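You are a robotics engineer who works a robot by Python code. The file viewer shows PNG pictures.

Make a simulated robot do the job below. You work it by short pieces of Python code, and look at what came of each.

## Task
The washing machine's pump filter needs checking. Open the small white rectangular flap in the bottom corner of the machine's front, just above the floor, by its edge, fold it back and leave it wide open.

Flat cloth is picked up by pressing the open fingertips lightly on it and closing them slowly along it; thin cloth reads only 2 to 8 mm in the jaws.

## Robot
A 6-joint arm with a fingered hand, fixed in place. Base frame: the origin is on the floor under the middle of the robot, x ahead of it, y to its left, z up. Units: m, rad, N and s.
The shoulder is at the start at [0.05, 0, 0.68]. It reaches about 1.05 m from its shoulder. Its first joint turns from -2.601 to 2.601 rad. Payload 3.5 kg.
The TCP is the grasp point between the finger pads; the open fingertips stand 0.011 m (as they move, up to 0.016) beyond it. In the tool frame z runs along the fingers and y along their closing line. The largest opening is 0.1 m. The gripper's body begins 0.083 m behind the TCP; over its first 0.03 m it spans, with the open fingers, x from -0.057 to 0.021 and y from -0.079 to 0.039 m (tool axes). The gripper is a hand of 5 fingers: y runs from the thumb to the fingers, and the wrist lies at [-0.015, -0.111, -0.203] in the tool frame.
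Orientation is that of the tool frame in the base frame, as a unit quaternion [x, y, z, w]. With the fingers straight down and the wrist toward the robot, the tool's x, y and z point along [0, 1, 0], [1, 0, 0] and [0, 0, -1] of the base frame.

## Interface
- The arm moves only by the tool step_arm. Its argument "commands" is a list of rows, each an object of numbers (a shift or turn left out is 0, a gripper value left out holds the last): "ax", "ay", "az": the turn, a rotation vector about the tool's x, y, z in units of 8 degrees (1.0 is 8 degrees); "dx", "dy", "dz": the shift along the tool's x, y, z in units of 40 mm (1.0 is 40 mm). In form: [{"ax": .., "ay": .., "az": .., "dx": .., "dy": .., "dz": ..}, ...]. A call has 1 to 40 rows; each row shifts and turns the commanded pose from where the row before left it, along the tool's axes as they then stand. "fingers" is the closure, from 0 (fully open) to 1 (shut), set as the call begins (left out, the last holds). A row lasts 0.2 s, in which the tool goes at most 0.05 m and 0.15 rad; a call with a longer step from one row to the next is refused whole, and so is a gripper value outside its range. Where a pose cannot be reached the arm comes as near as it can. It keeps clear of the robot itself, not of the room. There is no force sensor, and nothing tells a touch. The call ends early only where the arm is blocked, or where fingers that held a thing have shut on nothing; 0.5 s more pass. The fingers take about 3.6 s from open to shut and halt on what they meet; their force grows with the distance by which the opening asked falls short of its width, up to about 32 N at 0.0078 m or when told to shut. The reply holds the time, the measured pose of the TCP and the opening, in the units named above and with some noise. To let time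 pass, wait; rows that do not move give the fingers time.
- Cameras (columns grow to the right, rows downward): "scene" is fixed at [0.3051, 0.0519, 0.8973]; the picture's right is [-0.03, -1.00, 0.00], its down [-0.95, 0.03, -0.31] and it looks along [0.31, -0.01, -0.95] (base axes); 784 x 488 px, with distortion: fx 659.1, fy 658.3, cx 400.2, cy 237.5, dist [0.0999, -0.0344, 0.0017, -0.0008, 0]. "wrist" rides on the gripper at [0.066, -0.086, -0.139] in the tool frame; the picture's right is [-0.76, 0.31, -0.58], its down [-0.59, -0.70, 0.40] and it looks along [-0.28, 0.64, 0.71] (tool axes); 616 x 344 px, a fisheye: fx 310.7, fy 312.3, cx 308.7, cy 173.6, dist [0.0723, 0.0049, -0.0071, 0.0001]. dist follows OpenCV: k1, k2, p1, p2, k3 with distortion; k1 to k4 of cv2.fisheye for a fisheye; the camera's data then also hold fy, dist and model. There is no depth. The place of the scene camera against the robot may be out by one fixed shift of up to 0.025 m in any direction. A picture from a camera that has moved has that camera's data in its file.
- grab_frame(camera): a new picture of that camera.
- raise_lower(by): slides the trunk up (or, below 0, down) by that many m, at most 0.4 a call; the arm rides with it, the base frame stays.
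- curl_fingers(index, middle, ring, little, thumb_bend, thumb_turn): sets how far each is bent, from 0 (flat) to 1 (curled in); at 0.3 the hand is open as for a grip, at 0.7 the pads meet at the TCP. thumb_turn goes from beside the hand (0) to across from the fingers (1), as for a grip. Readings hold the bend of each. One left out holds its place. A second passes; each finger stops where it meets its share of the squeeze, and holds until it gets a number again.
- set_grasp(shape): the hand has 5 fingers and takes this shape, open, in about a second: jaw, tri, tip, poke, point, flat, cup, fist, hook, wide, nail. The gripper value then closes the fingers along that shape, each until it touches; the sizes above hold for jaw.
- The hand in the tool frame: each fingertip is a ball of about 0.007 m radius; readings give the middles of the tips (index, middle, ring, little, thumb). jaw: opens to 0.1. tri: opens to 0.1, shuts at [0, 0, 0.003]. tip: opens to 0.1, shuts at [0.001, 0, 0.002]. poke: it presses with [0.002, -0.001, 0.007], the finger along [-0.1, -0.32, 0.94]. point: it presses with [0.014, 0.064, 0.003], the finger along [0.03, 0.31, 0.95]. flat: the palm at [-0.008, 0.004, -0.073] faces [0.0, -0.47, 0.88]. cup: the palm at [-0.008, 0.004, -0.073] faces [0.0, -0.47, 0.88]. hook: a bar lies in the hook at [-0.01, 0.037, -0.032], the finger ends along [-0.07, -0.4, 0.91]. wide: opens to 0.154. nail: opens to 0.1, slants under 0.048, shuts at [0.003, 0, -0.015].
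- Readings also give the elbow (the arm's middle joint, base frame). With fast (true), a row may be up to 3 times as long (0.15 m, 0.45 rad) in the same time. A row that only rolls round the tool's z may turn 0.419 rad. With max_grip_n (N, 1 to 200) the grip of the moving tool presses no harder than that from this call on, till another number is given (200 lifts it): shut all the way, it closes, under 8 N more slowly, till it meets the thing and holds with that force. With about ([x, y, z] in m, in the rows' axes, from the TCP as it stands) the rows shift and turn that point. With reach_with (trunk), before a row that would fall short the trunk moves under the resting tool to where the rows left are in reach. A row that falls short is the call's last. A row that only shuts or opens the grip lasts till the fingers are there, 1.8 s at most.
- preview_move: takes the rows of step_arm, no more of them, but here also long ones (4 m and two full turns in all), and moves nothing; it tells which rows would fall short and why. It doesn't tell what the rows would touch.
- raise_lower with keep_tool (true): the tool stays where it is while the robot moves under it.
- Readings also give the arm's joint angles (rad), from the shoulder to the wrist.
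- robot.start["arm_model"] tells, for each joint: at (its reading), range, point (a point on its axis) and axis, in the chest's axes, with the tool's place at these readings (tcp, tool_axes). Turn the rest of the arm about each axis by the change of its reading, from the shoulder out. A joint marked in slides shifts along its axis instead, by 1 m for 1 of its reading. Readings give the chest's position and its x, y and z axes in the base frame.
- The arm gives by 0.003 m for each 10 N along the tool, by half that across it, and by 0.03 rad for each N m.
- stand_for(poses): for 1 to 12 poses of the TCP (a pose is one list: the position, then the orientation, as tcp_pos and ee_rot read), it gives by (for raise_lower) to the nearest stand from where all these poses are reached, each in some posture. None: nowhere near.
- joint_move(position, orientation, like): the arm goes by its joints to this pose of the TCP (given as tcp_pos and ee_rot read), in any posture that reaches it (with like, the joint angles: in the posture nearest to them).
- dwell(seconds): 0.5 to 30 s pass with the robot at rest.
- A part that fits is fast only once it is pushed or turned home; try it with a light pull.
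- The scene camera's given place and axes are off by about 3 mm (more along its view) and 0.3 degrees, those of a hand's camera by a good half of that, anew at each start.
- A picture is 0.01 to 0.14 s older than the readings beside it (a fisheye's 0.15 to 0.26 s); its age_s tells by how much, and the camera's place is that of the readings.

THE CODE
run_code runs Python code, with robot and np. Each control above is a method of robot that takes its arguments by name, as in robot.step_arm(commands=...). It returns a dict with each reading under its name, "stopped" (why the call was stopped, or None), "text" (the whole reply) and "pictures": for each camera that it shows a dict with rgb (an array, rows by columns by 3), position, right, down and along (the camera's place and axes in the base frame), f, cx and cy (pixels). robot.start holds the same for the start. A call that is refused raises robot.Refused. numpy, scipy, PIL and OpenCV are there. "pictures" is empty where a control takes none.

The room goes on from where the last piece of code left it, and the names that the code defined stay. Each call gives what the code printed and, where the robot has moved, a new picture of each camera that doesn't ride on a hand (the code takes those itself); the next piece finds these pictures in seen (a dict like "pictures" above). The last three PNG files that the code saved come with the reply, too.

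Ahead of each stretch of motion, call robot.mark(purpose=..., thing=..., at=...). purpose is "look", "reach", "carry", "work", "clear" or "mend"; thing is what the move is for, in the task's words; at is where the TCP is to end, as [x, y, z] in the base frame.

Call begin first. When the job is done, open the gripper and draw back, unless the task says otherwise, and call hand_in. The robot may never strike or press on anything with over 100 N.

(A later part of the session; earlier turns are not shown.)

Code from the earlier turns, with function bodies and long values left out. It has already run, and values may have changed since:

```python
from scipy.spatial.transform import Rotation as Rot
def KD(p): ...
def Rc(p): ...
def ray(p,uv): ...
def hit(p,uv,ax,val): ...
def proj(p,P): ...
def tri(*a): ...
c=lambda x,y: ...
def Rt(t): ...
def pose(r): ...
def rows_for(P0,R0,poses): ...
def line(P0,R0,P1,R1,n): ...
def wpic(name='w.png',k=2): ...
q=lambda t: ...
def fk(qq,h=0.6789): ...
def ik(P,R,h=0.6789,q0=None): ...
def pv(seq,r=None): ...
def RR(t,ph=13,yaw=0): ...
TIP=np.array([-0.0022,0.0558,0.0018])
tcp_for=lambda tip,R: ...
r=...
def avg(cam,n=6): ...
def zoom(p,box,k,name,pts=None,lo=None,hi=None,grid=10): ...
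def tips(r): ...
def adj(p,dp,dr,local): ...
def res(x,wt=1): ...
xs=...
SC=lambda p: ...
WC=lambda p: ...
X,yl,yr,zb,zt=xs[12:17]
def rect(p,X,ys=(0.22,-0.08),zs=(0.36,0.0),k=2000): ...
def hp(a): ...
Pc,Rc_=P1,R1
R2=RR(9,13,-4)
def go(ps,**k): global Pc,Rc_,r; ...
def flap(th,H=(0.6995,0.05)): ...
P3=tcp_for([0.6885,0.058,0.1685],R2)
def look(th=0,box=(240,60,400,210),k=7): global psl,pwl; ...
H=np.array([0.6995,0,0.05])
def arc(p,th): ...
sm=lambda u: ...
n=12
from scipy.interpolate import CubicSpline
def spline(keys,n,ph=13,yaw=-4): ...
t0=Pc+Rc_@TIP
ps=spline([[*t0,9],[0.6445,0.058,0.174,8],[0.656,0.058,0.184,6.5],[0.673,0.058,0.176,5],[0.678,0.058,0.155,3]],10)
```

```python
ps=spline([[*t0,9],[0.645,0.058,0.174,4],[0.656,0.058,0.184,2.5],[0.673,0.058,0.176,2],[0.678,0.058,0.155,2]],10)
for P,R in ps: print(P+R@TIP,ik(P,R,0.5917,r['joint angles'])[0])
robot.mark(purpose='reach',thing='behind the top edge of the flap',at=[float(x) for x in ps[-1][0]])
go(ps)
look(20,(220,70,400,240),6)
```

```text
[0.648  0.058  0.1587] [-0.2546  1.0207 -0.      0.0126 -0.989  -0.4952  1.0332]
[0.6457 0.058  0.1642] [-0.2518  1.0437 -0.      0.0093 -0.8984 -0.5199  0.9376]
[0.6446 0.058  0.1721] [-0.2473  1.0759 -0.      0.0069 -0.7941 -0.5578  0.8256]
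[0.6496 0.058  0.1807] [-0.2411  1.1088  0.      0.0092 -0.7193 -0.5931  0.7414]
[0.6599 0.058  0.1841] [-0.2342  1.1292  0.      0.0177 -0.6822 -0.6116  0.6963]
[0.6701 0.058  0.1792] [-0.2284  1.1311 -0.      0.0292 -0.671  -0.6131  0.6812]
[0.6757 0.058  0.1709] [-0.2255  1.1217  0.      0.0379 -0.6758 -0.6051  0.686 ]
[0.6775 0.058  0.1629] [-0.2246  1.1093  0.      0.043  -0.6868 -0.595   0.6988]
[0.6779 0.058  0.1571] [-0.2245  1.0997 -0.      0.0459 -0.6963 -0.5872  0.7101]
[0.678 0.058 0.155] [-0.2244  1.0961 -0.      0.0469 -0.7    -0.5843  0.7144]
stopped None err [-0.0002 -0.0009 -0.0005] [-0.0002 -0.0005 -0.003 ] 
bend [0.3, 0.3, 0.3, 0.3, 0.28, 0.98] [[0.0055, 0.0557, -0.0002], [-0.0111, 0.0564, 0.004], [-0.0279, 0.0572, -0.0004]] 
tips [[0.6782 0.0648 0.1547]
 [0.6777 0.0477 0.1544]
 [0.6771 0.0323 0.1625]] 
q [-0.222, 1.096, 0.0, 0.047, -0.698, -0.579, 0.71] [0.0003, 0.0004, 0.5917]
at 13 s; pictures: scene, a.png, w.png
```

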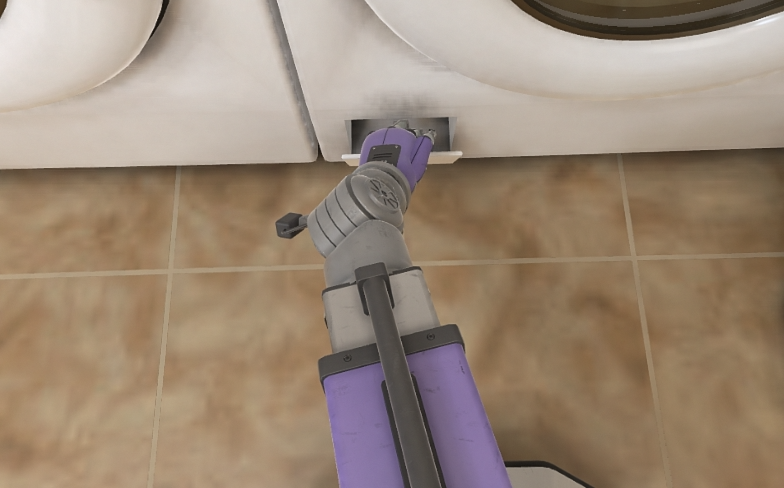

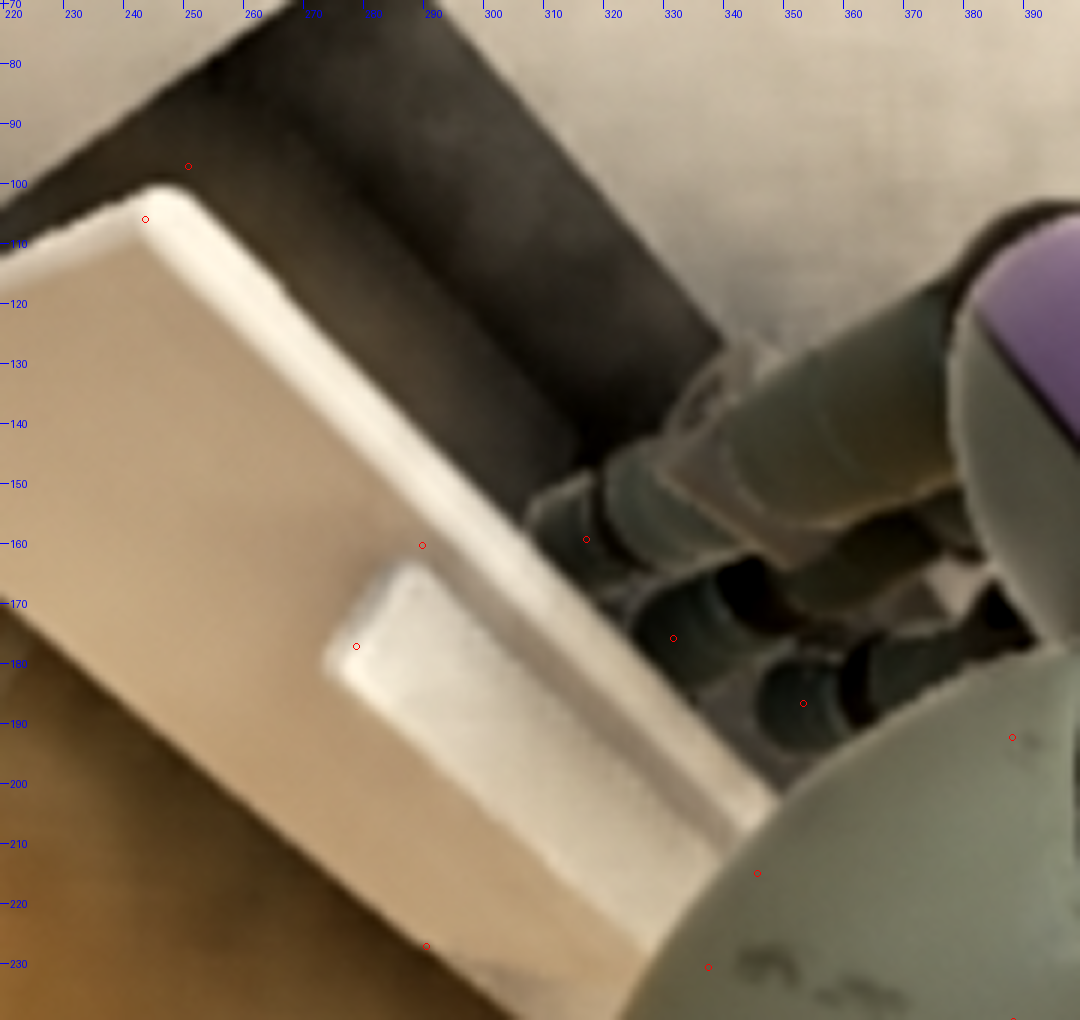

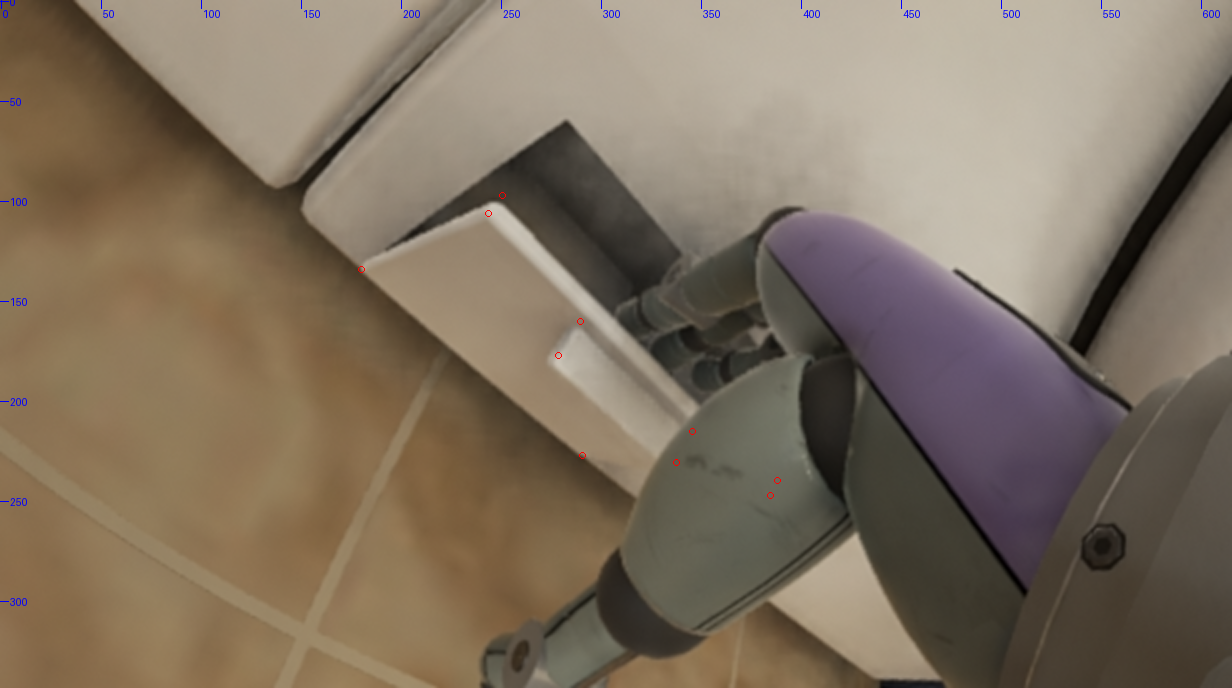

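```python
def fold(th):
    rr=np.interp(th,[16.8,40],[0.1068,0.110]);t=np.interp(th,[16.8,90,110],[2,-11,-16])
    R=RR(t,13,-4);return tcp_for(arc([0.7095,0.058,0.05+rr],th),R),R
n=16
ps=[fold(16.8+(85-16.8)*sm(i/n)) for i in range(1,n+1)]
for P,R in ps[::3]: print(P+R@TIP,ik(P,R,0.5917,r['joint angles'])[0])
robot.mark(purpose='work',thing='flap, folded down by its edge',at=[float(x) for x in ps[-1][0]])
go(ps)
look(85,(220,70,400,240),6)
```

```text
[0.6768 0.058  0.1549] [-0.2247  1.096   0.      0.0461 -0.697  -0.586   0.7118]
[0.6585 0.058  0.1507] [-0.2298  1.0871  0.      0.035  -0.6682 -0.602   0.6894]
[0.6295 0.058  0.1354] [-0.2375  1.0588  0.      0.0226 -0.6304 -0.6194  0.6649]
[0.6056 0.058  0.1082] [-0.2416  1.0159 -0.      0.0223 -0.5966 -0.6267  0.6447]
[0.5936 0.058  0.0813] [-0.2407  0.9806 -0.      0.0319 -0.5676 -0.6302  0.6234]
[0.5908 0.058  0.0695] [-0.2391  0.9674 -0.      0.0383 -0.5542 -0.6322  0.6118]
stopped None err [ 0.0002 -0.0004 -0.0008] [-0.0011  0.0013  0.0025] 
bend [0.3, 0.3, 0.3, 0.3, 0.28, 0.98] [[0.0055, 0.0557, -0.0002], [-0.0111, 0.0564, 0.004], [-0.0279, 0.0572, -0.0004]] 
tips [[0.5915 0.0657 0.0689]
 [0.5909 0.0486 0.0685]
 [0.5921 0.0331 0.0763]] 
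q [-0.236, 0.967, 0.0, 0.038, -0.548, -0.63, 0.604] [0.0003, 0.0004, 0.5917]
at 16 s; pictures: scene, a.png, w.png
```

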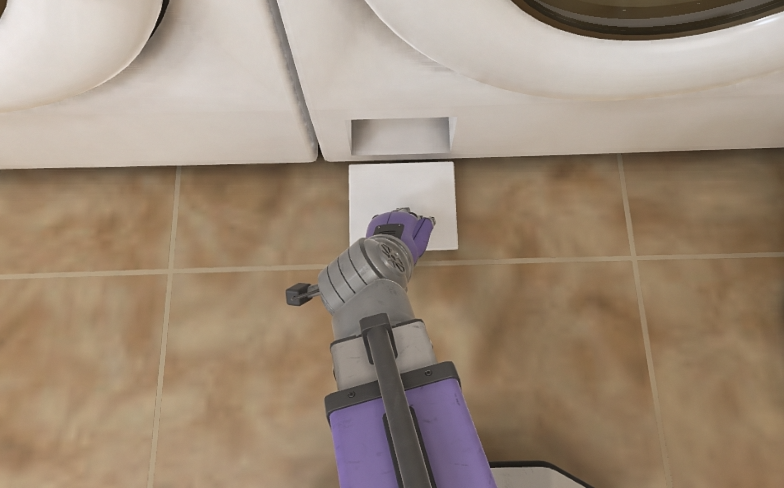

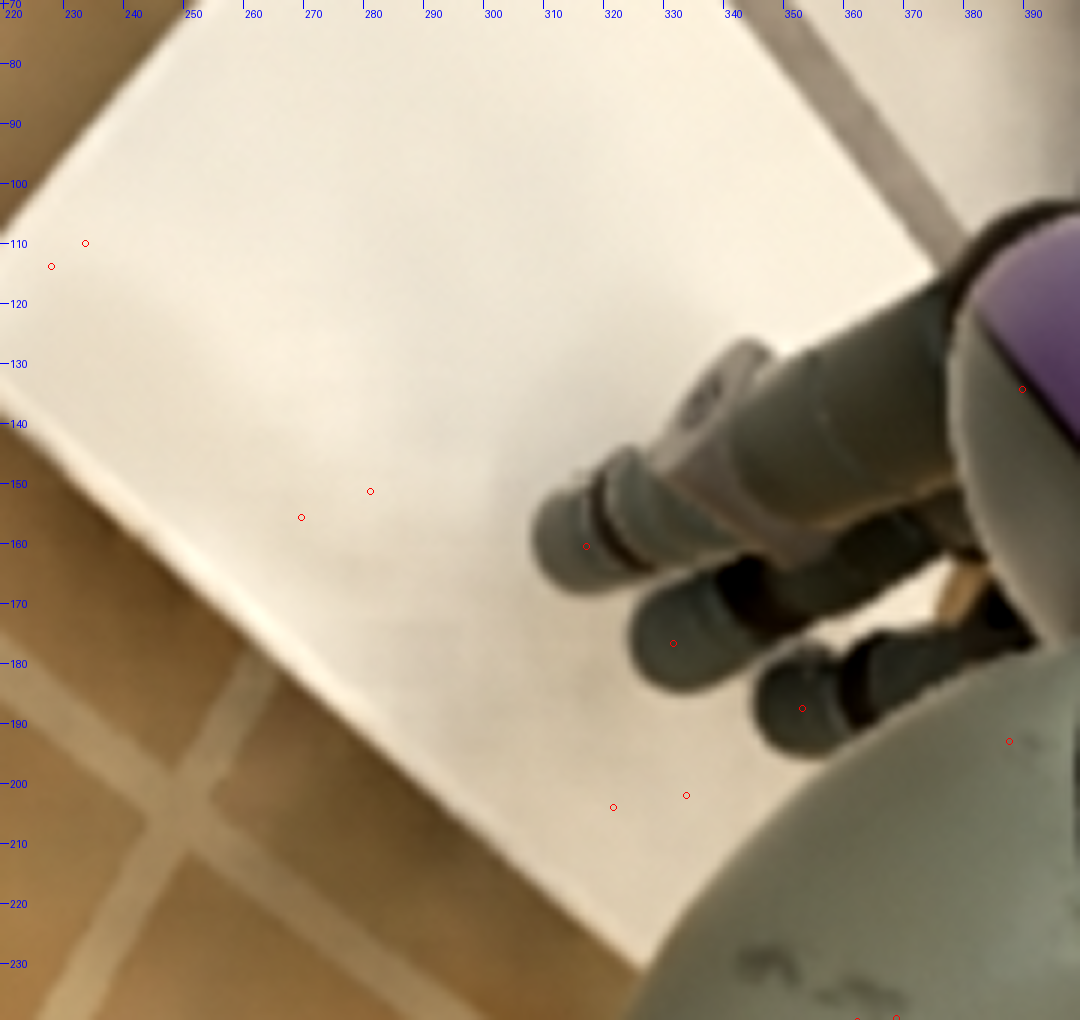

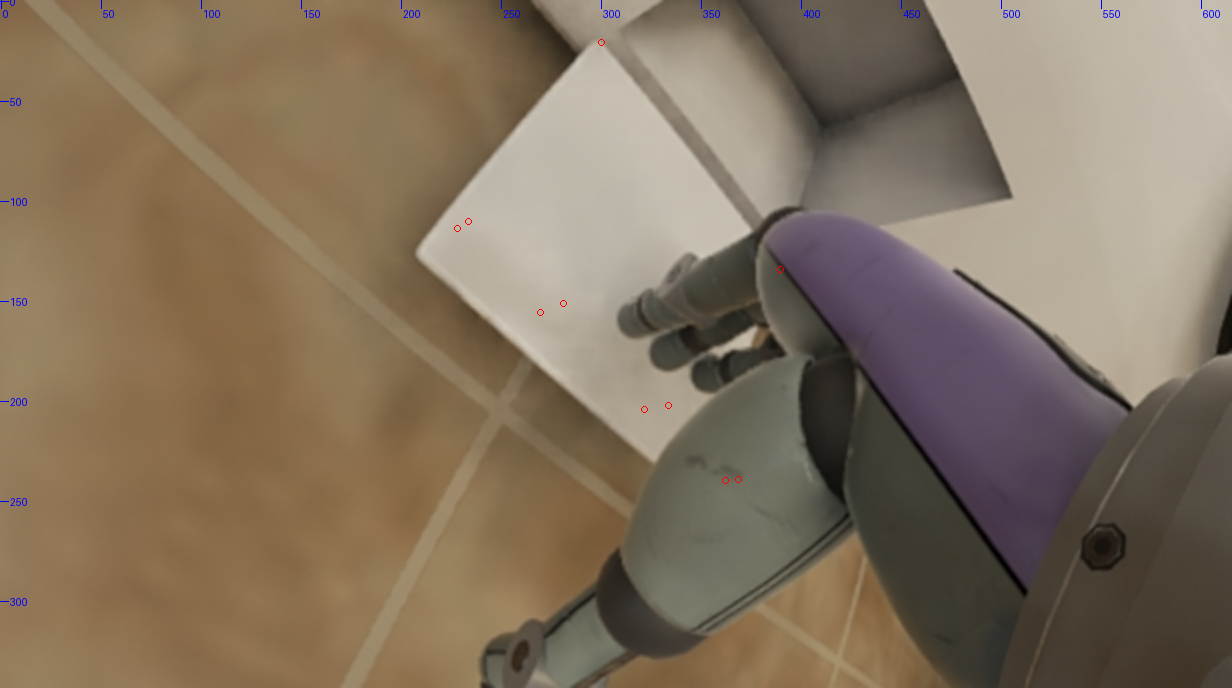

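```python
S=SC(psl);W=WC(pwl)
a=hit(W,(210,124),1,yl);b=hit(W,(299,17),1,yl);print(a,b,np.degrees(np.arctan2(b[0]-a[0],a[2]-b[2])),np.linalg.norm(a-b))
for z in(0.04,0.05,0.06):print(z,hit(S,(457,249),2,z),hit(S,(454,162),2,z),hit(W,(210,124),2,z),hit(W,(299,17),2,z),hit(W,(326,228),2,z),hit(W,(375,115),2,z))
print(hit(W,(249,203),2,0),xs[20:22])
zoom(S,(330,105,480,270),6,'b.png',flap(90,(0.6963,0.05)))
zoom(W,(190,0,400,240),4,'a.png',flap(90,(0.6963,0.05)))
```

```text
[0.5785 0.1296 0.0298] [0.7215 0.1296 0.0314] 90.65199080429208 0.1430225153872206
0.04 [ 0.5718 -0.0153  0.04  ] [ 0.7013 -0.0184  0.04  ] [0.5732 0.1314 0.04  ] [0.7103 0.1312 0.04  ] [0.5726 0.0107 0.04  ] [0.7077 0.0077 0.04  ]
0.05 [ 0.5688 -0.0144  0.05  ] [ 0.6968 -0.0174  0.05  ] [0.5679 0.1332 0.05  ] [0.6973 0.133  0.05  ] [0.5674 0.0192 0.05  ] [0.6949 0.0165 0.05  ]
0.06 [ 0.5658 -0.0135  0.06  ] [ 0.6923 -0.0165  0.06  ] [0.5627 0.135  0.06  ] [0.6843 0.1347 0.06  ] [0.5622 0.0278 0.06  ] [0.682  0.0252 0.06  ]
[0.5644 0.0614 0.    ] [0.5643 0.0584]
at 16 s; pictures: b.png, a.png
```

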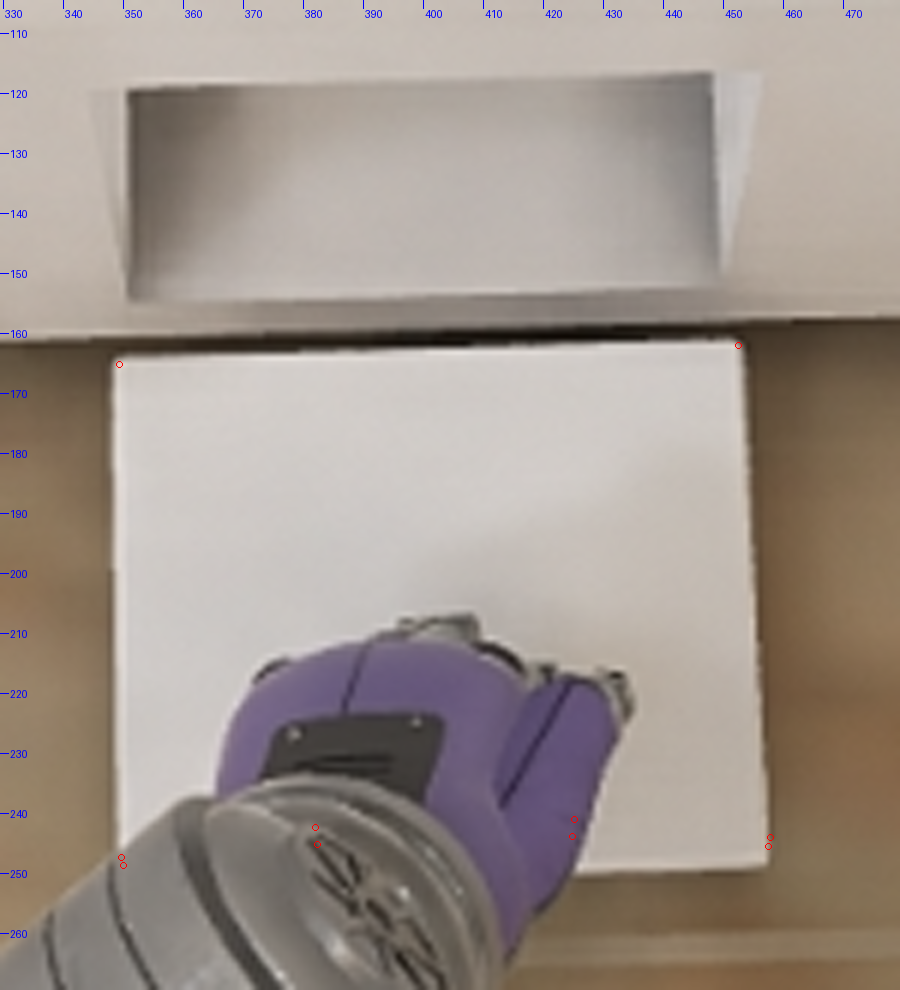

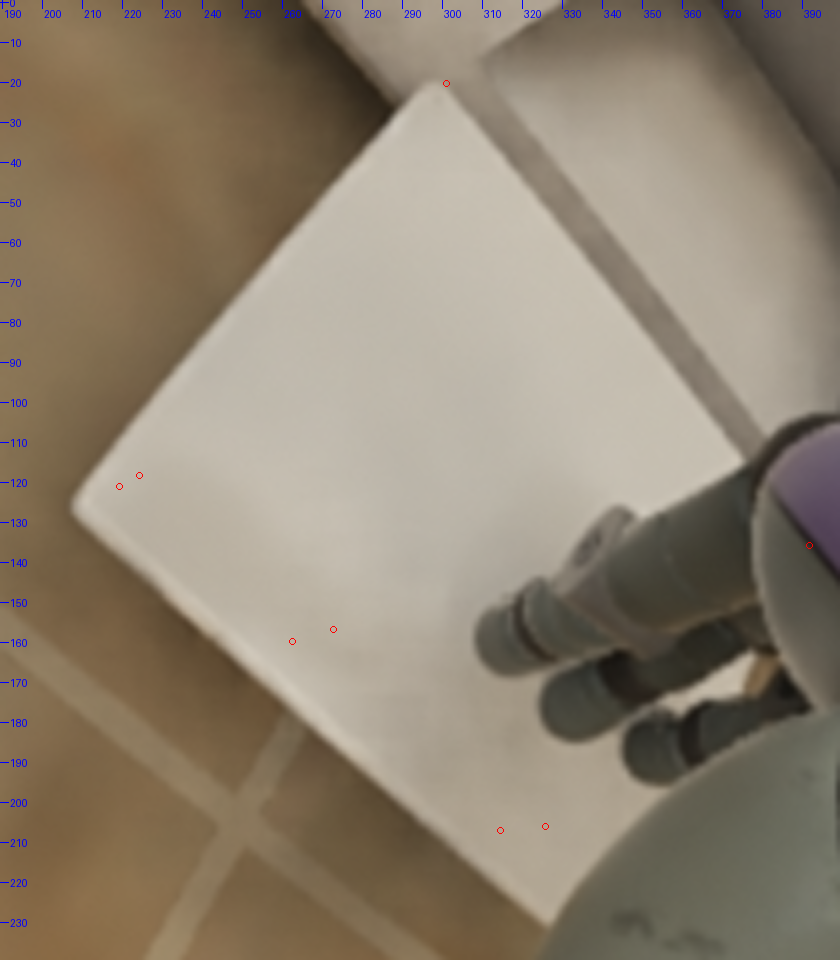

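```python
t0=Pc+Rc_@TIP;tt=np.interp(85,[16.8,90,110],[2,-11,-16])
ps=spline([[*t0,tt],[0.592,0.10,0.135,-11],[0.575,0.23,0.21,-11]],10)
for P,R in ps[::2]: print(P+R@TIP,ik(P,R,0.5917,r['joint angles'])[0])
robot.mark(purpose='clear',thing='open flap',at=[float(x) for x in ps[-1][0]])
go(ps)
psl=avg('scene',4);pwl=avg('wrist',4)
zoom(SC(psl),(330,105,480,270),6,'b.png')
zoom(WC(pwl),(0,0,616,344),2,'w.png',grid=50)
```

```text
[0.591  0.0611 0.0753] [-0.2458  0.9783 -0.      0.0361 -0.5474 -0.6455  0.6085]
[0.5922 0.0831 0.1129] [-0.2925  1.0522 -0.      0.0233 -0.5094 -0.7361  0.5947]
[0.5899 0.1264 0.1587] [-0.3846  1.1485  0.      0.0145 -0.4858 -0.8656  0.6247]
[0.5824 0.1828 0.1905] [-0.5027  1.2207 -0.      0.0188 -0.4891 -0.9804  0.7037]
[0.576  0.2238 0.2075] [-0.5841  1.2619 -0.      0.0278 -0.495  -1.0515  0.7624]
stopped None err [ 0.0002 -0.0001  0.0008] [ 0.0007 -0.0006 -0.0022] 
bend [0.3, 0.3, 0.3, 0.3, 0.28, 0.98] [[0.0055, 0.0557, -0.0002], [-0.0111, 0.0564, 0.004], [-0.0279, 0.0572, -0.0004]] 
tips [[0.5757 0.2377 0.2111]
 [0.5751 0.2206 0.2106]
 [0.5763 0.205  0.2183]] 
q [-0.592, 1.271, 0.0, 0.028, -0.49, -1.059, 0.764] [0.0002, 0.0007, 0.5917]
at 19 s; pictures: scene, b.png, w.png
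```

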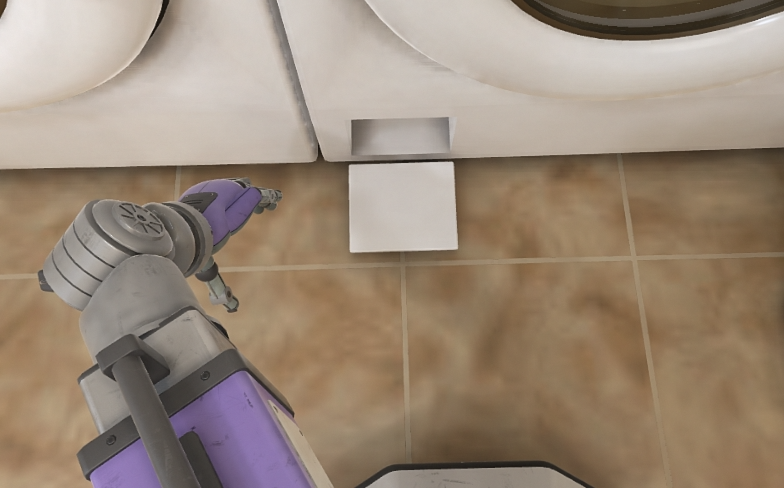

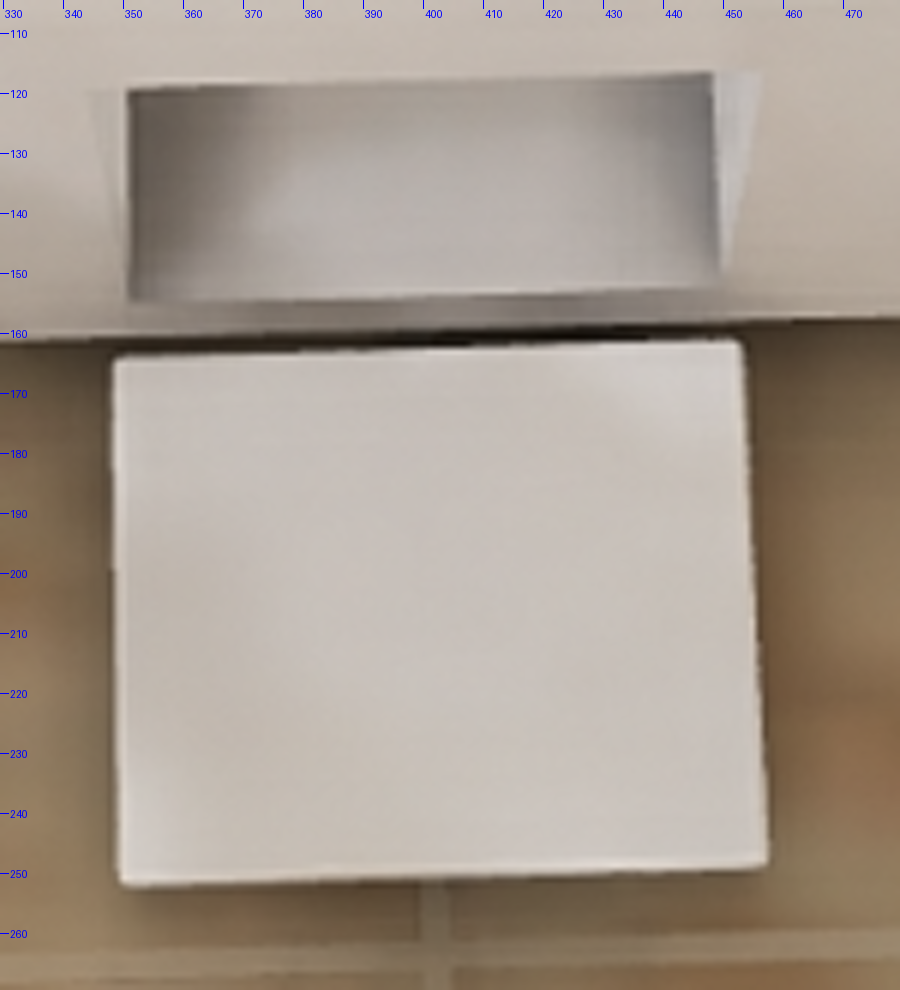

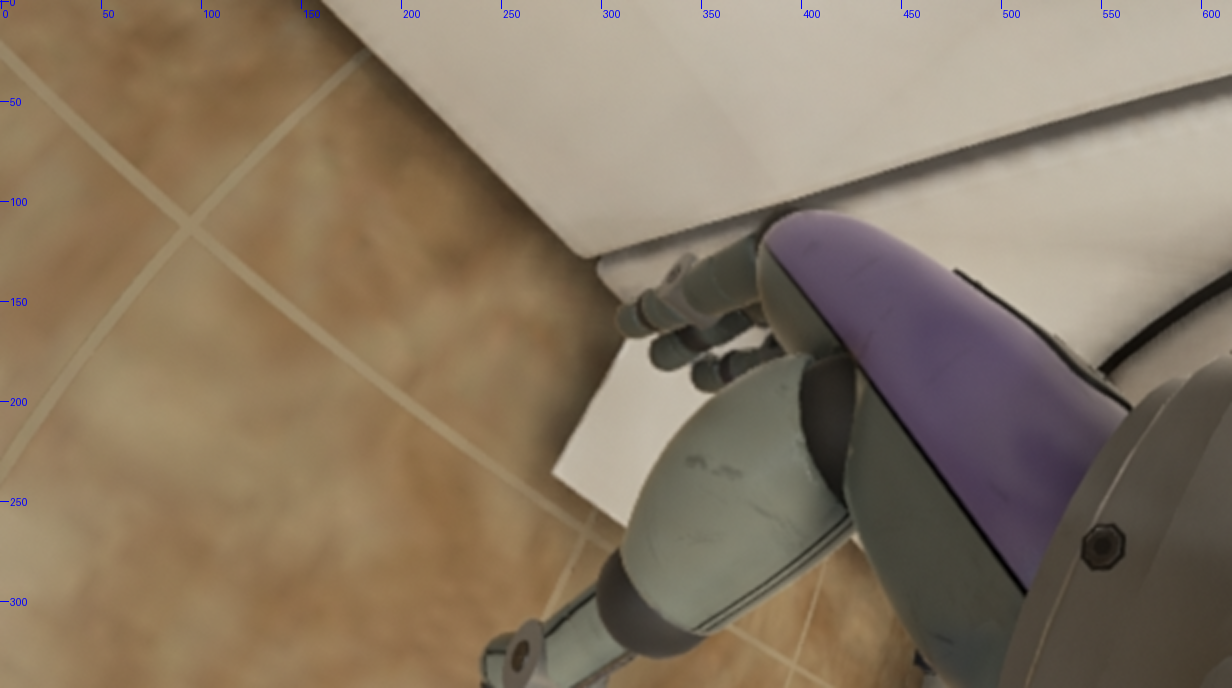

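Request:
hand_in()

```text
Handed in.
```

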